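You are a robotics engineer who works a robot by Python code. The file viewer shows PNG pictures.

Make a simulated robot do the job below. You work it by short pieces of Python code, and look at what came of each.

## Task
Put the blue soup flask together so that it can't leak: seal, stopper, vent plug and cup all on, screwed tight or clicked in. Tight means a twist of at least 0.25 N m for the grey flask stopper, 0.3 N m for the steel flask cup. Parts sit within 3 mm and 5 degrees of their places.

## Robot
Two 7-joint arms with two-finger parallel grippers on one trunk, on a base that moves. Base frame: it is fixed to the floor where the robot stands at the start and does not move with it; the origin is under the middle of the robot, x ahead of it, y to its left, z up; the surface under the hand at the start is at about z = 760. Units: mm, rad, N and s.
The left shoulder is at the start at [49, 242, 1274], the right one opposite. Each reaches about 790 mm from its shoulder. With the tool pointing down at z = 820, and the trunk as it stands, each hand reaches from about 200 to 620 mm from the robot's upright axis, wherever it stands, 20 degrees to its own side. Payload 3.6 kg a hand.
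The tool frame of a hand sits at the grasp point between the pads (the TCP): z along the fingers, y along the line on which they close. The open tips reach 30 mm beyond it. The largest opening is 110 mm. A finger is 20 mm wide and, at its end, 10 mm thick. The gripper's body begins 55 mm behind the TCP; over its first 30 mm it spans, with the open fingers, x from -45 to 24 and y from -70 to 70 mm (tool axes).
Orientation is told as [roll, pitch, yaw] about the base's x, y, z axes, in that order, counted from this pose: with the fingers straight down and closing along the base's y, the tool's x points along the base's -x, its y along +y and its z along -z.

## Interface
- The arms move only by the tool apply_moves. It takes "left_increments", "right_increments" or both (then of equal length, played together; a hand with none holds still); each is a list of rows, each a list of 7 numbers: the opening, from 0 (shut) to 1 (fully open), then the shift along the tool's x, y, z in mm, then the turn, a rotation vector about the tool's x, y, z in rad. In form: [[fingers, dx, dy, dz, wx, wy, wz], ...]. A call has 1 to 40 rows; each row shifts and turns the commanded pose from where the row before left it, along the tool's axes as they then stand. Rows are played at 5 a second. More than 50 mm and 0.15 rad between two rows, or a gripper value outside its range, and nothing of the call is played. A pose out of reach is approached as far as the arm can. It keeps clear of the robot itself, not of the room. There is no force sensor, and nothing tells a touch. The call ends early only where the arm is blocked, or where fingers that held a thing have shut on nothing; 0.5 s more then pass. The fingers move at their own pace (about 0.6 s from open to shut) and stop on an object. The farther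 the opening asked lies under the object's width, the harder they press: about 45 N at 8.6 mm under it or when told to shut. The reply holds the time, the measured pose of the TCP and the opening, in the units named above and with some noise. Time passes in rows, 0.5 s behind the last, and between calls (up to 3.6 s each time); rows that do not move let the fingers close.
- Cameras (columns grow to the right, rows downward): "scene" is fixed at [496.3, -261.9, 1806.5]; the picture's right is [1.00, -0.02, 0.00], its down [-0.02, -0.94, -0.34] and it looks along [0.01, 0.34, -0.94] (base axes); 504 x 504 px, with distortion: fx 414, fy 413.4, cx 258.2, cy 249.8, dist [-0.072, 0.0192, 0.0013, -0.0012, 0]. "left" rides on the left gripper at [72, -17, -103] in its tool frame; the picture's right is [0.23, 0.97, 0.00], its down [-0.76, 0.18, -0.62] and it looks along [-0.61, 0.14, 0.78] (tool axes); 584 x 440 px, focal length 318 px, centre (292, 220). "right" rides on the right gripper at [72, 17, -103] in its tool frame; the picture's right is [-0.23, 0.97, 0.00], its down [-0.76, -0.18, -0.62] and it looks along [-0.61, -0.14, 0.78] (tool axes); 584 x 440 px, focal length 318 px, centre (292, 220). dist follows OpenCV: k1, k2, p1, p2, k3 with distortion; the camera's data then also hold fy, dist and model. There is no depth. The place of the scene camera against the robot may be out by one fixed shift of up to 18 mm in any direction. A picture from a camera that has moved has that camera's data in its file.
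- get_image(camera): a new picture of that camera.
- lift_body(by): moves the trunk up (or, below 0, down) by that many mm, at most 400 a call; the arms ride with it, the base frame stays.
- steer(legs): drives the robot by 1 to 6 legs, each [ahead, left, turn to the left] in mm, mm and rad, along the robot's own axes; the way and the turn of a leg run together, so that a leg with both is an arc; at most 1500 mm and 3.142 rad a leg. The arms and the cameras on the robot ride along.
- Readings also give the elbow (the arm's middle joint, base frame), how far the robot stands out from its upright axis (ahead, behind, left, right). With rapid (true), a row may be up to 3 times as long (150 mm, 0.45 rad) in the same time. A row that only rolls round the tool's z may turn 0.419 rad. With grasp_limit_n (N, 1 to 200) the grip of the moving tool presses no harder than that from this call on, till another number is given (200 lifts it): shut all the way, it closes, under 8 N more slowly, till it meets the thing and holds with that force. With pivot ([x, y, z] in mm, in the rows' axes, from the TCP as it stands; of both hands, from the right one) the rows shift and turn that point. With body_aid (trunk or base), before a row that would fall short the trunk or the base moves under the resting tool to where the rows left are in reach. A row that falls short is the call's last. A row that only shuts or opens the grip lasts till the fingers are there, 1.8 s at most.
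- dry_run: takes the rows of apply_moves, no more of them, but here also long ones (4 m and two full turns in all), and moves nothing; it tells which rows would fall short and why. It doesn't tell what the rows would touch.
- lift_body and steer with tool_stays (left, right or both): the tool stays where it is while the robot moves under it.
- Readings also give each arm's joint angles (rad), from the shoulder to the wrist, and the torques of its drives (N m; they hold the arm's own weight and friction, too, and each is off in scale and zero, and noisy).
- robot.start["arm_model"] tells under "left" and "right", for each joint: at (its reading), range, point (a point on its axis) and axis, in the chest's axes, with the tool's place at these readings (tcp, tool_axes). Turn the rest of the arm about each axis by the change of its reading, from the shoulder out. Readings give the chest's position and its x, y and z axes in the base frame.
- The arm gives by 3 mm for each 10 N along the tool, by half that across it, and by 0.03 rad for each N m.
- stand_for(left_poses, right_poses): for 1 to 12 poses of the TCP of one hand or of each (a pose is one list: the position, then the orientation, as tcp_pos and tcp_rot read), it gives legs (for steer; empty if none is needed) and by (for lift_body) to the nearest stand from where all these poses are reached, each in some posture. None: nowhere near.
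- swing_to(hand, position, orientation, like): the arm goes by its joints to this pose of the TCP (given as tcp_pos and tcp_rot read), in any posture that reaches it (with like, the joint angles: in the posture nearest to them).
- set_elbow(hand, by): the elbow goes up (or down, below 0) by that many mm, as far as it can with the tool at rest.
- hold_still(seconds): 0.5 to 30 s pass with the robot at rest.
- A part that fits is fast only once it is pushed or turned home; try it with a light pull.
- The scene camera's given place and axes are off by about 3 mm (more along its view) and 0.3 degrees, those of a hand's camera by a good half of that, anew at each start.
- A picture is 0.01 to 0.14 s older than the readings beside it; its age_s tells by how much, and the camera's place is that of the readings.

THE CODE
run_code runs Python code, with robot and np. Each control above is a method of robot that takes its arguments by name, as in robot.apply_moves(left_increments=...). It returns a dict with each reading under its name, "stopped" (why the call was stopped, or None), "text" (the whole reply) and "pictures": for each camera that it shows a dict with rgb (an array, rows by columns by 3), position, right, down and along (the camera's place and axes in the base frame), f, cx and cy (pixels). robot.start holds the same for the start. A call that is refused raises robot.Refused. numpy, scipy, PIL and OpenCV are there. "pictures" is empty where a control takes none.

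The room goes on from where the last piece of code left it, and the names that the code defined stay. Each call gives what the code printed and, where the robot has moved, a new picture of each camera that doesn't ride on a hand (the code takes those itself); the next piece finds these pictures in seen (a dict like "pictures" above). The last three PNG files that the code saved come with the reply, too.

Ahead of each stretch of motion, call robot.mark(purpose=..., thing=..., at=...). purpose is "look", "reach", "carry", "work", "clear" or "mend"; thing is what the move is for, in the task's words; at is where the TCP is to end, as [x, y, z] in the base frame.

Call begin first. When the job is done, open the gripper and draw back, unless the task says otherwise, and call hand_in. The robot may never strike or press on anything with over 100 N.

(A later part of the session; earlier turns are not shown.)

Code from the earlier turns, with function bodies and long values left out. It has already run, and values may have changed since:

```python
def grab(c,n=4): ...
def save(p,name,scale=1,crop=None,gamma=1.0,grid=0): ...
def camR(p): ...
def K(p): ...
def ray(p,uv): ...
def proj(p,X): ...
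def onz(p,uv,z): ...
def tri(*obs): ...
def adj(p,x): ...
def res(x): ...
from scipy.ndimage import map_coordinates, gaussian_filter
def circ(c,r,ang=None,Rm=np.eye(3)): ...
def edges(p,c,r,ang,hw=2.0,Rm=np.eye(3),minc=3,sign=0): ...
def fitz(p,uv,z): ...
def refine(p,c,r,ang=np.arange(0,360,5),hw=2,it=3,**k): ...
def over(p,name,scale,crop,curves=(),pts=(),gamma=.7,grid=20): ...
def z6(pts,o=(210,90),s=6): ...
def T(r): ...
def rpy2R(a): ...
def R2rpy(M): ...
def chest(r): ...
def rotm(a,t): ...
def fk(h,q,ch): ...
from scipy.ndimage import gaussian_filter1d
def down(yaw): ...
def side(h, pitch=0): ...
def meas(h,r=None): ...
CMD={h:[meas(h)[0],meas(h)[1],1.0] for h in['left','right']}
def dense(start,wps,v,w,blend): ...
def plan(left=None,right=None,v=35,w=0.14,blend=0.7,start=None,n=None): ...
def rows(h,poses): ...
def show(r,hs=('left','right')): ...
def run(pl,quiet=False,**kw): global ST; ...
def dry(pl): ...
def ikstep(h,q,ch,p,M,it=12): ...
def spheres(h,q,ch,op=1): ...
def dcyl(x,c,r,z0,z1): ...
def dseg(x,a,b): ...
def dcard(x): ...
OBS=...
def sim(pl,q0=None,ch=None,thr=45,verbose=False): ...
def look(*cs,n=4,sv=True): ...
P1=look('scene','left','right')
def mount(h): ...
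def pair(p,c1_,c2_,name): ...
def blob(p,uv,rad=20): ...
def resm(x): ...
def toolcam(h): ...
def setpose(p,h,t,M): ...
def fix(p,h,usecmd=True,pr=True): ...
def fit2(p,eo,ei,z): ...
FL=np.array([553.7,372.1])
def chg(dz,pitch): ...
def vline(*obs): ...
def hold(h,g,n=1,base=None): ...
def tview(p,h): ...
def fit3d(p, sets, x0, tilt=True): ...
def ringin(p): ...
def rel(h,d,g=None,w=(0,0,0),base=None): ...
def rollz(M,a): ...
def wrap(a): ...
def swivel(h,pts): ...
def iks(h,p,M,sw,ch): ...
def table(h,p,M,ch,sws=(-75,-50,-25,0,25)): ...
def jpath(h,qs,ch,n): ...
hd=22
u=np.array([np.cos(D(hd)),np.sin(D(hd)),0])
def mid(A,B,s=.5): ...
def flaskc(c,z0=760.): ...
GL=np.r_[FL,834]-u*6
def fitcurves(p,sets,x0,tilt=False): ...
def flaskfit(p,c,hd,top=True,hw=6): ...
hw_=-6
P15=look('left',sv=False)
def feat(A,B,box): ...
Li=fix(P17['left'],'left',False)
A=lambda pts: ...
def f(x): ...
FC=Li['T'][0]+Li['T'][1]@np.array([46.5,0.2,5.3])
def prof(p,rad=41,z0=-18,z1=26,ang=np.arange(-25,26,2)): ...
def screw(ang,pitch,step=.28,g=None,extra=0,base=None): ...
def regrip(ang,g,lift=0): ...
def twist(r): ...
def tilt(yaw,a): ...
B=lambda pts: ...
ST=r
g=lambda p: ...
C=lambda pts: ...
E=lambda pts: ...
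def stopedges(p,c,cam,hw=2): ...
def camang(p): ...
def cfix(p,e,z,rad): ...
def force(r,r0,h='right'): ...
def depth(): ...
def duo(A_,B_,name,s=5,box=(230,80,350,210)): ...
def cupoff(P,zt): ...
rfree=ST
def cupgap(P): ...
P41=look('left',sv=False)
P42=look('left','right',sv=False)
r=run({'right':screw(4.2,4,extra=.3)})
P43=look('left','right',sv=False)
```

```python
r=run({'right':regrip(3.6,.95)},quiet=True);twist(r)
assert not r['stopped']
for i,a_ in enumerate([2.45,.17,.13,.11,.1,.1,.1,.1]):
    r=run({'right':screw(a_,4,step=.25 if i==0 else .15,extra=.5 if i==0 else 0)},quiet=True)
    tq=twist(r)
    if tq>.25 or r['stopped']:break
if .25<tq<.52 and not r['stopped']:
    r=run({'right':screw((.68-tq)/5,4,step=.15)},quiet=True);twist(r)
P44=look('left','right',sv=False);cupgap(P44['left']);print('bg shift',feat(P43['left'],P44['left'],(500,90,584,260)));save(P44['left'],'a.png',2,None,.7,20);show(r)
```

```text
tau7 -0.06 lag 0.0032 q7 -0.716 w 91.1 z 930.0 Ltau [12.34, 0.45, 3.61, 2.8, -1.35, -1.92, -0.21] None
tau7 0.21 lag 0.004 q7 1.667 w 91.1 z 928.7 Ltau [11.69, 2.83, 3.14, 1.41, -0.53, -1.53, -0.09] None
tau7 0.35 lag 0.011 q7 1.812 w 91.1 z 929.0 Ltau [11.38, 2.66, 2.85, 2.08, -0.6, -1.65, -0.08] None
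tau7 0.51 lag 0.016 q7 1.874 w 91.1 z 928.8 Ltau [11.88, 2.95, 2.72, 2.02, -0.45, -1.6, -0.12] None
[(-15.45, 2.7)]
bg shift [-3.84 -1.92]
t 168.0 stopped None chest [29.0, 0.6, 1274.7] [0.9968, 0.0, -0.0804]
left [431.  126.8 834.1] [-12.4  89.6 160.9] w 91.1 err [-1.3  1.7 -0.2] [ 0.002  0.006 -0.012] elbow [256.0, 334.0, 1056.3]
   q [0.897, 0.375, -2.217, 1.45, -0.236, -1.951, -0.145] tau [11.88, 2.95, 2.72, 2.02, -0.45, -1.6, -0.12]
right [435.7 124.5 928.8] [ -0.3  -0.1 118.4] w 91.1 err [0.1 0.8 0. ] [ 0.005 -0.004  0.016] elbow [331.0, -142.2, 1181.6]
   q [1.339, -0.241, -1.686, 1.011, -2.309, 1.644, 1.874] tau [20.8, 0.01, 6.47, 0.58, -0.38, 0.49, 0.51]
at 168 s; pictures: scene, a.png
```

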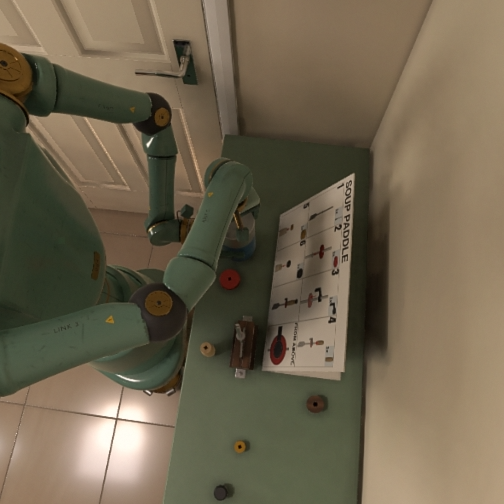

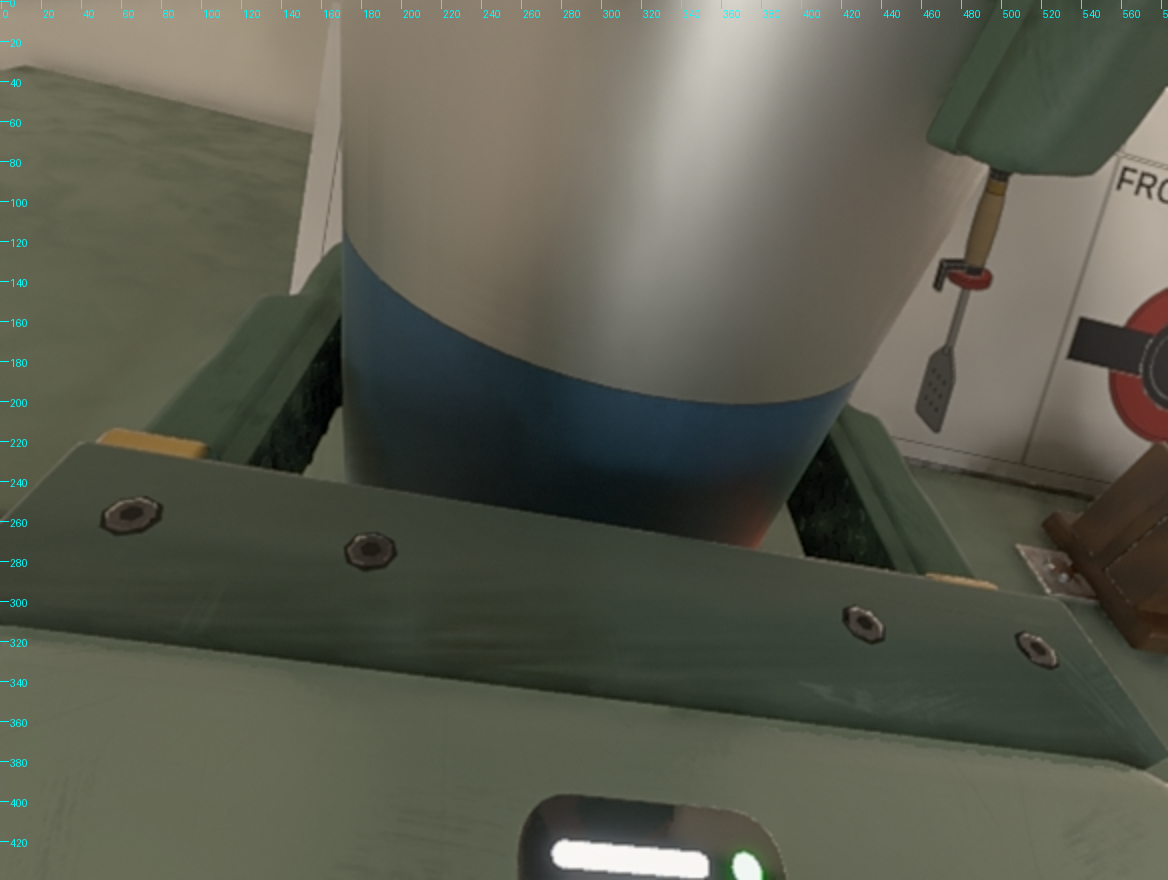

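```python
for i in range(3):
    r=run({'right':screw(.07,4,step=.15)},quiet=True)
    if twist(r)>.75 or r['stopped']:break
P45=look('left','right',sv=False);cupgap(P45['left']);print('bg shift',feat(P43['left'],P45['left'],(500,90,584,260)));show(r)
```

```text
tau7 0.5 lag 0.018 q7 1.937 w 91.1 z 928.8 Ltau [11.52, 2.24, 3.01, 1.97, -0.46, -1.64, -0.16] None
tau7 0.96 lag 0.031 q7 1.991 w 91.1 z 929.1 Ltau [11.33, 1.92, 3.3, 2.24, -0.13, -1.25, -0.11] None
[(-15.5, 2.6)]
bg shift [-8.42 -4.13]
t 169.7 stopped None chest [29.1, 0.4, 1274.7] [0.9968, 0.0, -0.0805]
left [431.2 126.7 834.4] [-14.3  89.7 158.1] w 91.1 err [-1.1  1.6  0.1] [ 0.002  0.004 -0.028] elbow [257.2, 335.9, 1062.3]
   q [0.904, 0.379, -2.227, 1.452, -0.246, -1.943, -0.141] tau [11.33, 1.92, 3.3, 2.24, -0.13, -1.25, -0.11]
right [435.7 124.4 929.1] [ -0.5   0.1 111.3] w 91.1 err [0.1 0.7 0.4] [ 0.002 -0.008  0.031] elbow [328.1, -138.9, 1177.6]
   q [1.332, -0.241, -1.674, 1.011, -2.328, 1.656, 1.991] tau [22.91, -2.62, 7.6, 0.74, 0.28, 0.47, 0.96]
at 170 s; pictures: scene
```

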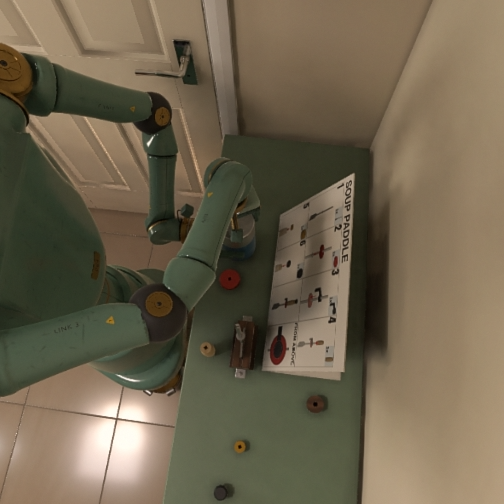

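```python
r=run({'right':[rel('right',[0,0,0],w=(0,0,.025))]},quiet=True);twist(r)
robot.mark(purpose='clear',thing='steel flask cup',at=[415,60,1090])
a=hold('right',1,1);pl=plan(right=[(a[0][0]+[0,0,60],a[0][1],1,22),([415,60,1090],a[0][1],1)],start={'right':a[0]});pl['right']=a+pl['right'];sim(pl)
r=run(pl);twist(r)
P46=look('left','right');cupgap(P46['left'])
OBS.pop('flask');OBS.pop('cup')
plL=plan(left=[(CMD['left'][0]+[0,0,48],side(hw_),0),([480,262,900],side(10),0),(GL+[0,0,45],side(hd),0),(GL+[0,0,8],side(hd),0,12),(GL+[0,0,-.8],side(hd),0,3)],v=23);sim(plL);dry(plL)
```

```text
tau7 1.28 lag 0.043 q7 1.995 w 91.1 z 929.3 Ltau [10.64, 1.21, 3.1, 1.43, 0.43, -1.08, -0.18] None
right 11 rows; ikerr 0.1 q [ 1.62  0.04 -1.52  1.52 -2.26  1.98  2.09] elbow [ 361. -224. 1267.] {'flask': (8, 'finger', 0)}
   qmin [ 1.31 -0.24 -1.64  1.   -2.37  1.69  2.02] qmax [ 1.62  0.04 -1.52  1.52 -2.26  1.98  2.09]
t 173.6 stopped None chest [29.1, -0.4, 1275.7] [0.9967, 0.0, -0.081]
right [ 415.8   59.6 1090. ] [ -0.3   0.1 108. ] w 110.4 err [ 0.8 -0.4  0. ] [ 0.001 -0.006 -0.001] elbow [361.8, -226.5, 1268.2]
   q [1.634, 0.038, -1.525, 1.529, -2.244, 1.972, 2.1] tau [19.93, -0.29, 8.28, 0.96, 0.07, 0.03, -0.01]
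tau7 -0.01 lag -0.001 q7 2.1 w 110.4 z 1090.0 Ltau [12.33, 0.74, 3.49, 2.35, -1.36, -1.64, -0.15] None
[(-15.35, 2.6)]
left 24 rows; ikerr 0.0 q [ 0.96  0.54 -2.12  1.04 -0.07 -1.66 -0.  ] elbow [ 255.  381. 1085.] {'table': (23, 'wrist', 22), 'hook': (16, 'body', 23)}
   qmin [ 0.89  0.37 -2.21  1.04 -0.23 -2.01 -0.22] qmax [ 1.06  0.7  -2.1   1.68 -0.05 -1.66 -0.  ]
every row is in reach
at 174 s; pictures: scene, left.png, right.png
```

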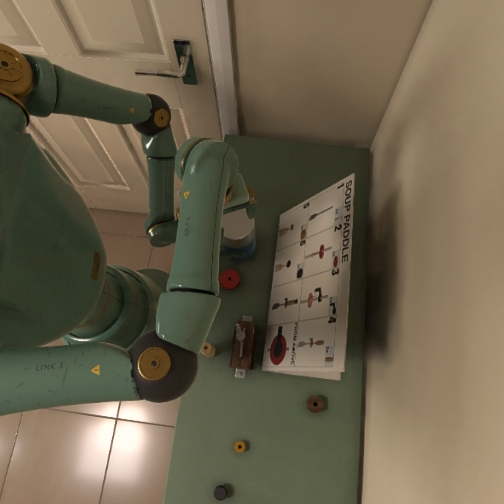

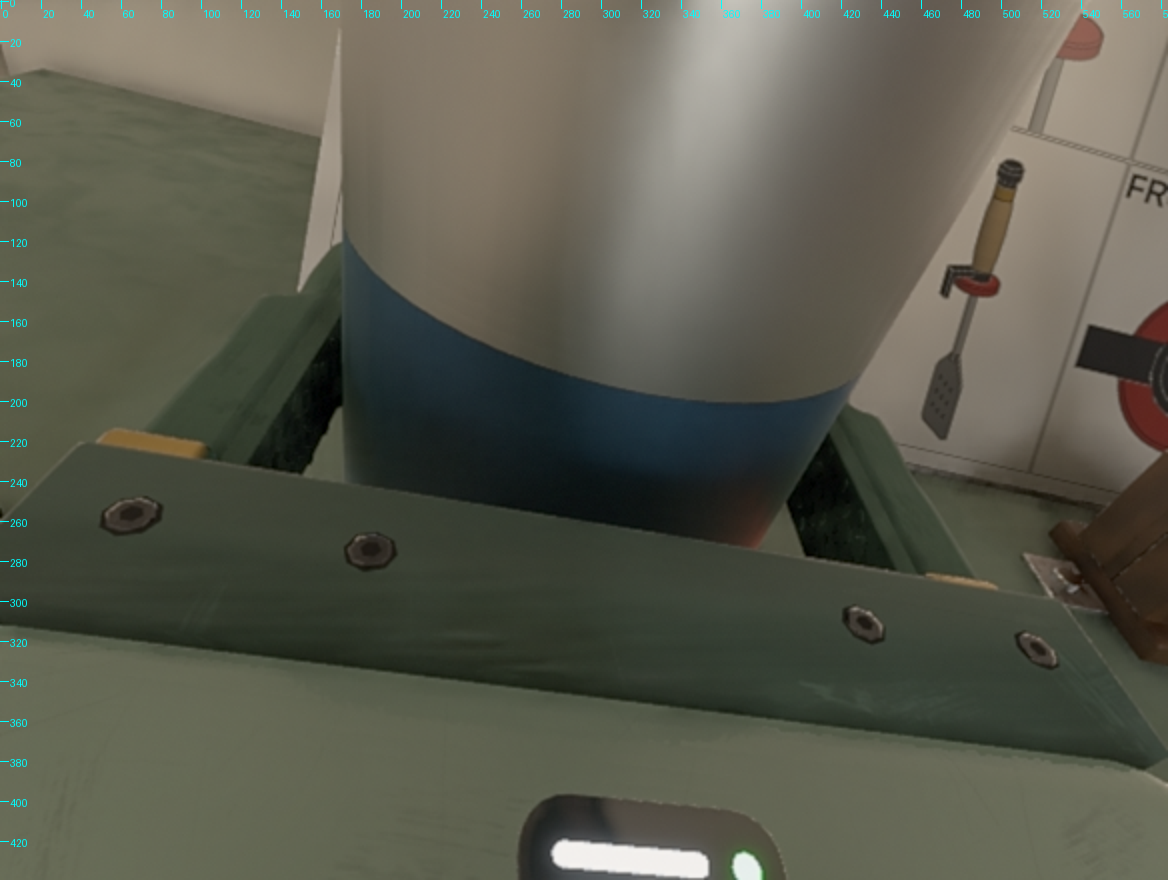

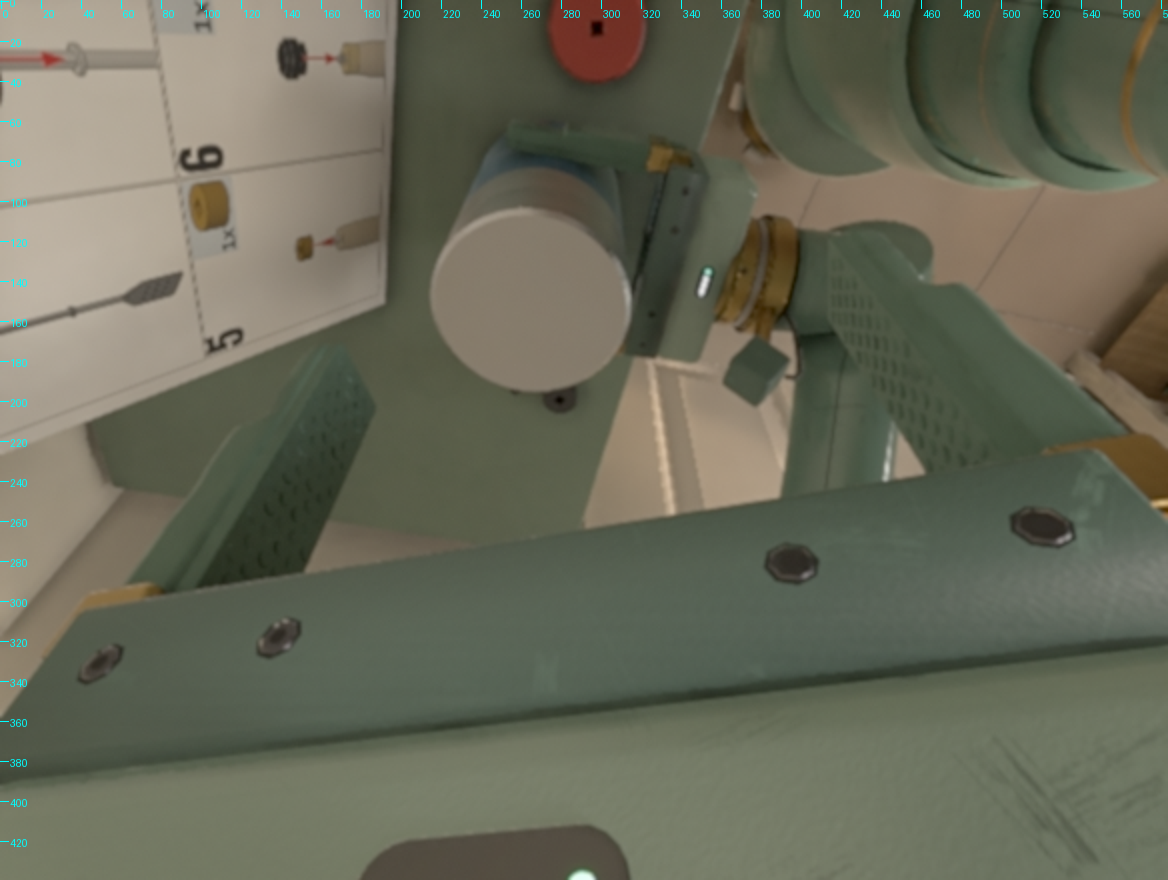

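```python
robot.mark(purpose='carry',thing='blue soup flask (back to its place)',at=list(map(float,GL)))
r=run(plL);print(fk('left',r['left_joint angles'],chest(r))[0])
P47=look('left',sv=False);cupgap(P47['left']);print('bg vs pickup',feat(P15['left'],P47['left'],(490,200,584,290)))
```

```text
t 178.8 stopped None chest [30.1, 1.0, 1274.8] [0.9967, -0.0001, -0.0807]
left [547.4 371.1 833.4] [ 88.8  89.8 -68.9] w 91.1 err [-0.7  1.2  0.2] [-0.004 -0.001  0.006] elbow [256.7, 382.4, 1087.4]
   q [0.967, 0.55, -2.119, 1.058, -0.058, -1.676, 0.003] tau [13.99, 4.64, 2.74, -0.33, -0.79, -1.5, -0.18]
[546.021 370.767 832.971]
[(-15.25, 3.3)]
bg vs pickup [0.53 0.04]
at 179 s; pictures: scene
```

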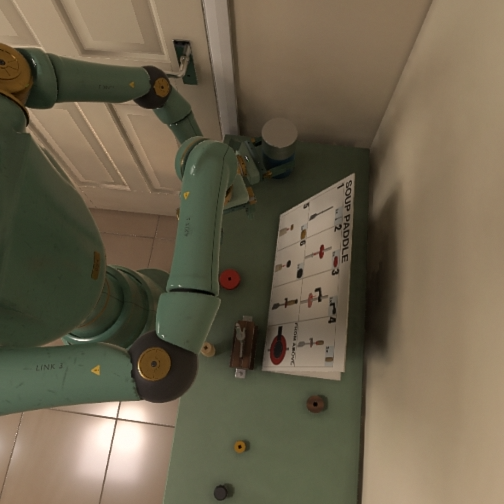

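```python
end=GL-u*115+[0,-8,22]
robot.mark(purpose='clear',thing='blue soup flask',at=list(map(float,end)))
a=hold('left',1,1);pl=plan(left=[(GL-u*70+[0,0,12],side(hd),1,18),(end,side(hd),1,22)],start={'left':a[0]});pl['left']=a+pl['left'];sim(pl)
r=run(pl)
P48=look('scene','left',sv=False);Lz=fix(P48['left'],'left',False)
over(Lz,'a.png',2,None,[circ([*FL,760.5],45.6),circ([*FL,865.3],45.8)])
duo(P1['scene'],P48['scene'],'b.png',3,(170,110,380,504))
```

```text
left 11 rows; ikerr 0.0 q [ 0.84  0.7  -2.    1.55 -0.   -2.13 -0.02] elbow [ 216.  424. 1080.] {'hook': (14, 'body', 3), 'table': (23, 'wrist', 0), 'wall': (32, 'finger', 0), 'handle': (26, 'upper', 10)}
   qmin [ 0.84  0.54 -2.12  1.05 -0.06 -2.13 -0.02] qmax [ 0.97  0.7  -2.    1.55 -0.   -1.67  0.  ]
t 181.6 stopped None chest [30.0, 1.4, 1275.6] [0.9968, 0.0, -0.08]
left [439.9 320.1 856.1] [ 71.8  90.  -85.9] w 109.7 err [-1.6  1.3  0.1] [-0.001 -0.     0.005] elbow [212.0, 424.3, 1080.0]
   q [0.827, 0.712, -1.983, 1.555, -0.014, -2.126, -0.023] tau [9.71, 4.36, 2.78, 2.18, -0.76, -1.03, -0.15]
left pose est [array([439.8, 318.1, 857.5]), array([439.9, 320.1, 856.1])] [array([ 61.53,  89.91, -96.21]), array([ 71.79,  89.95, -85.94])]
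at 182 s; pictures: scene, a.png, b.png
```

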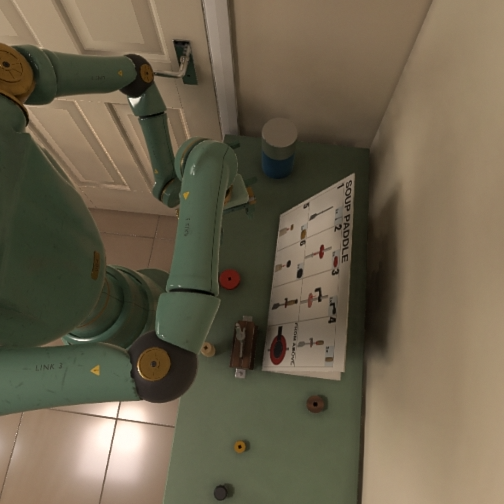

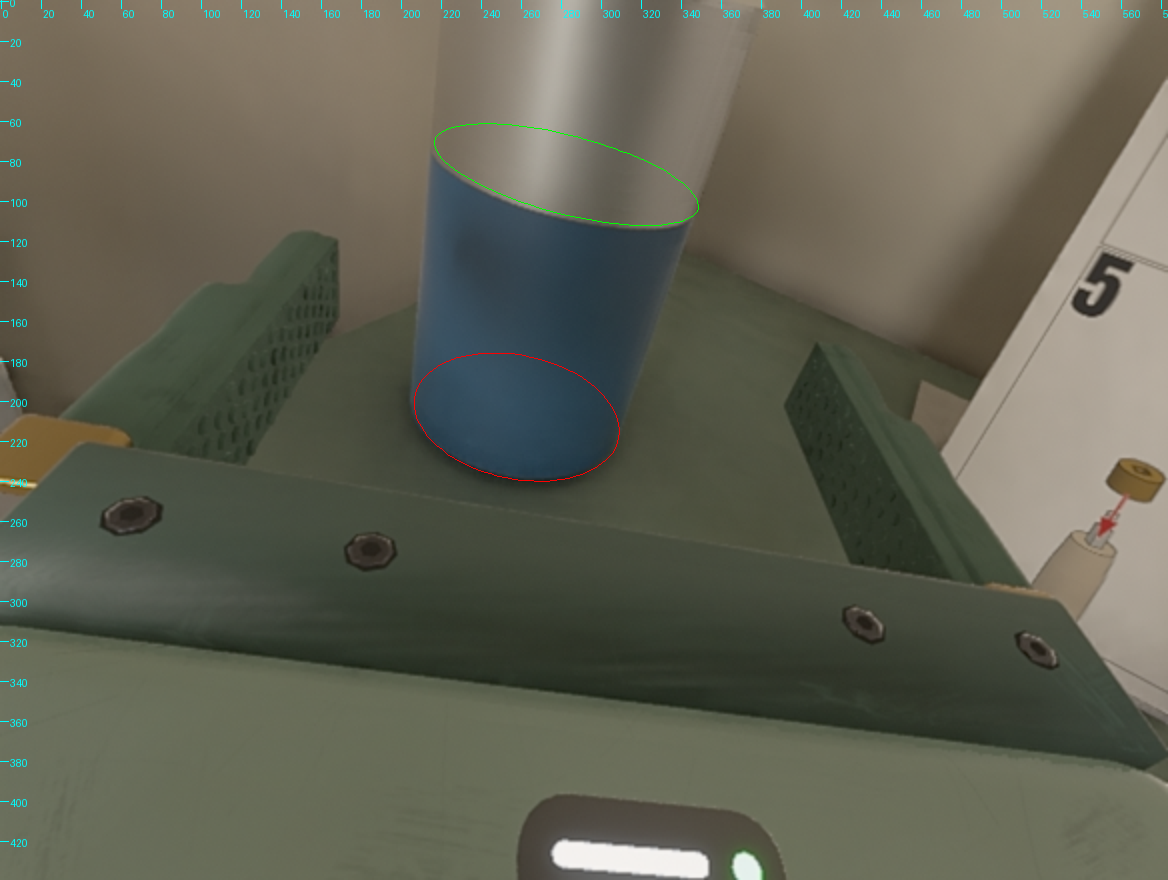

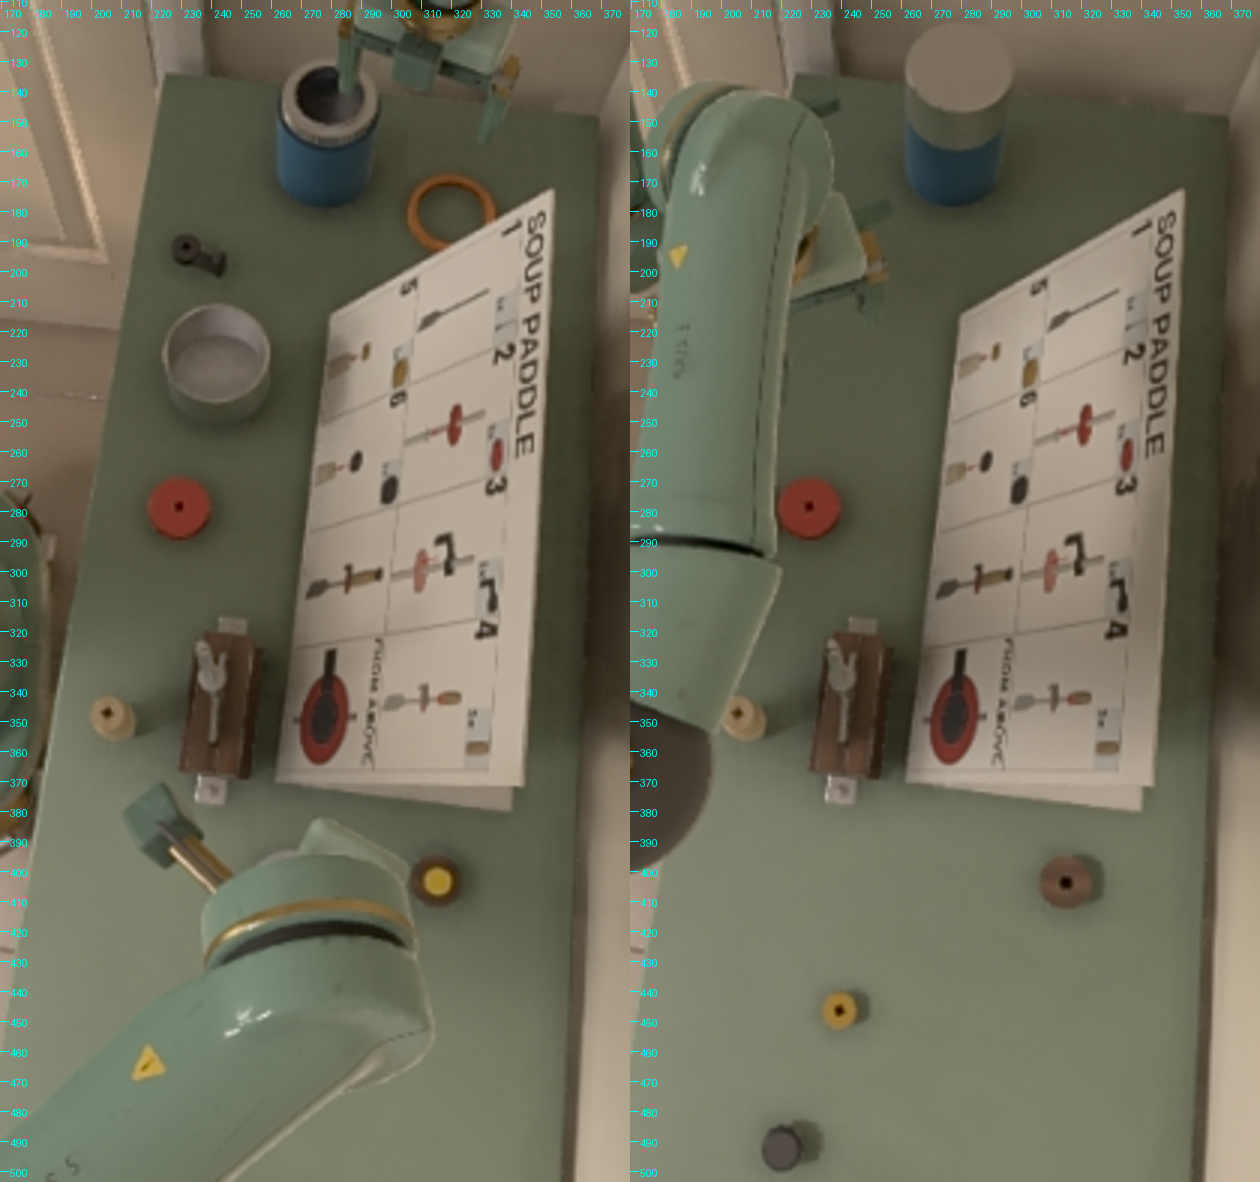

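```python
P49=look('right',sv=False);duo(P46['right'],P49['right'],'a.png',3,(150,130,350,300))
```

```text
at 182 s; pictures: a.png
```

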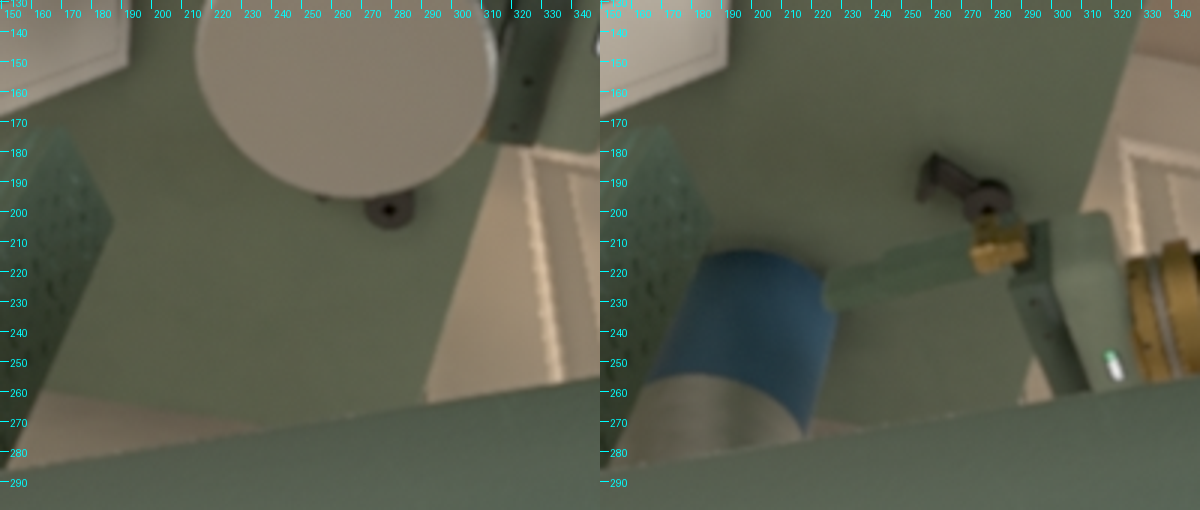

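Request:
hand_in()

```text
Handed in.
```

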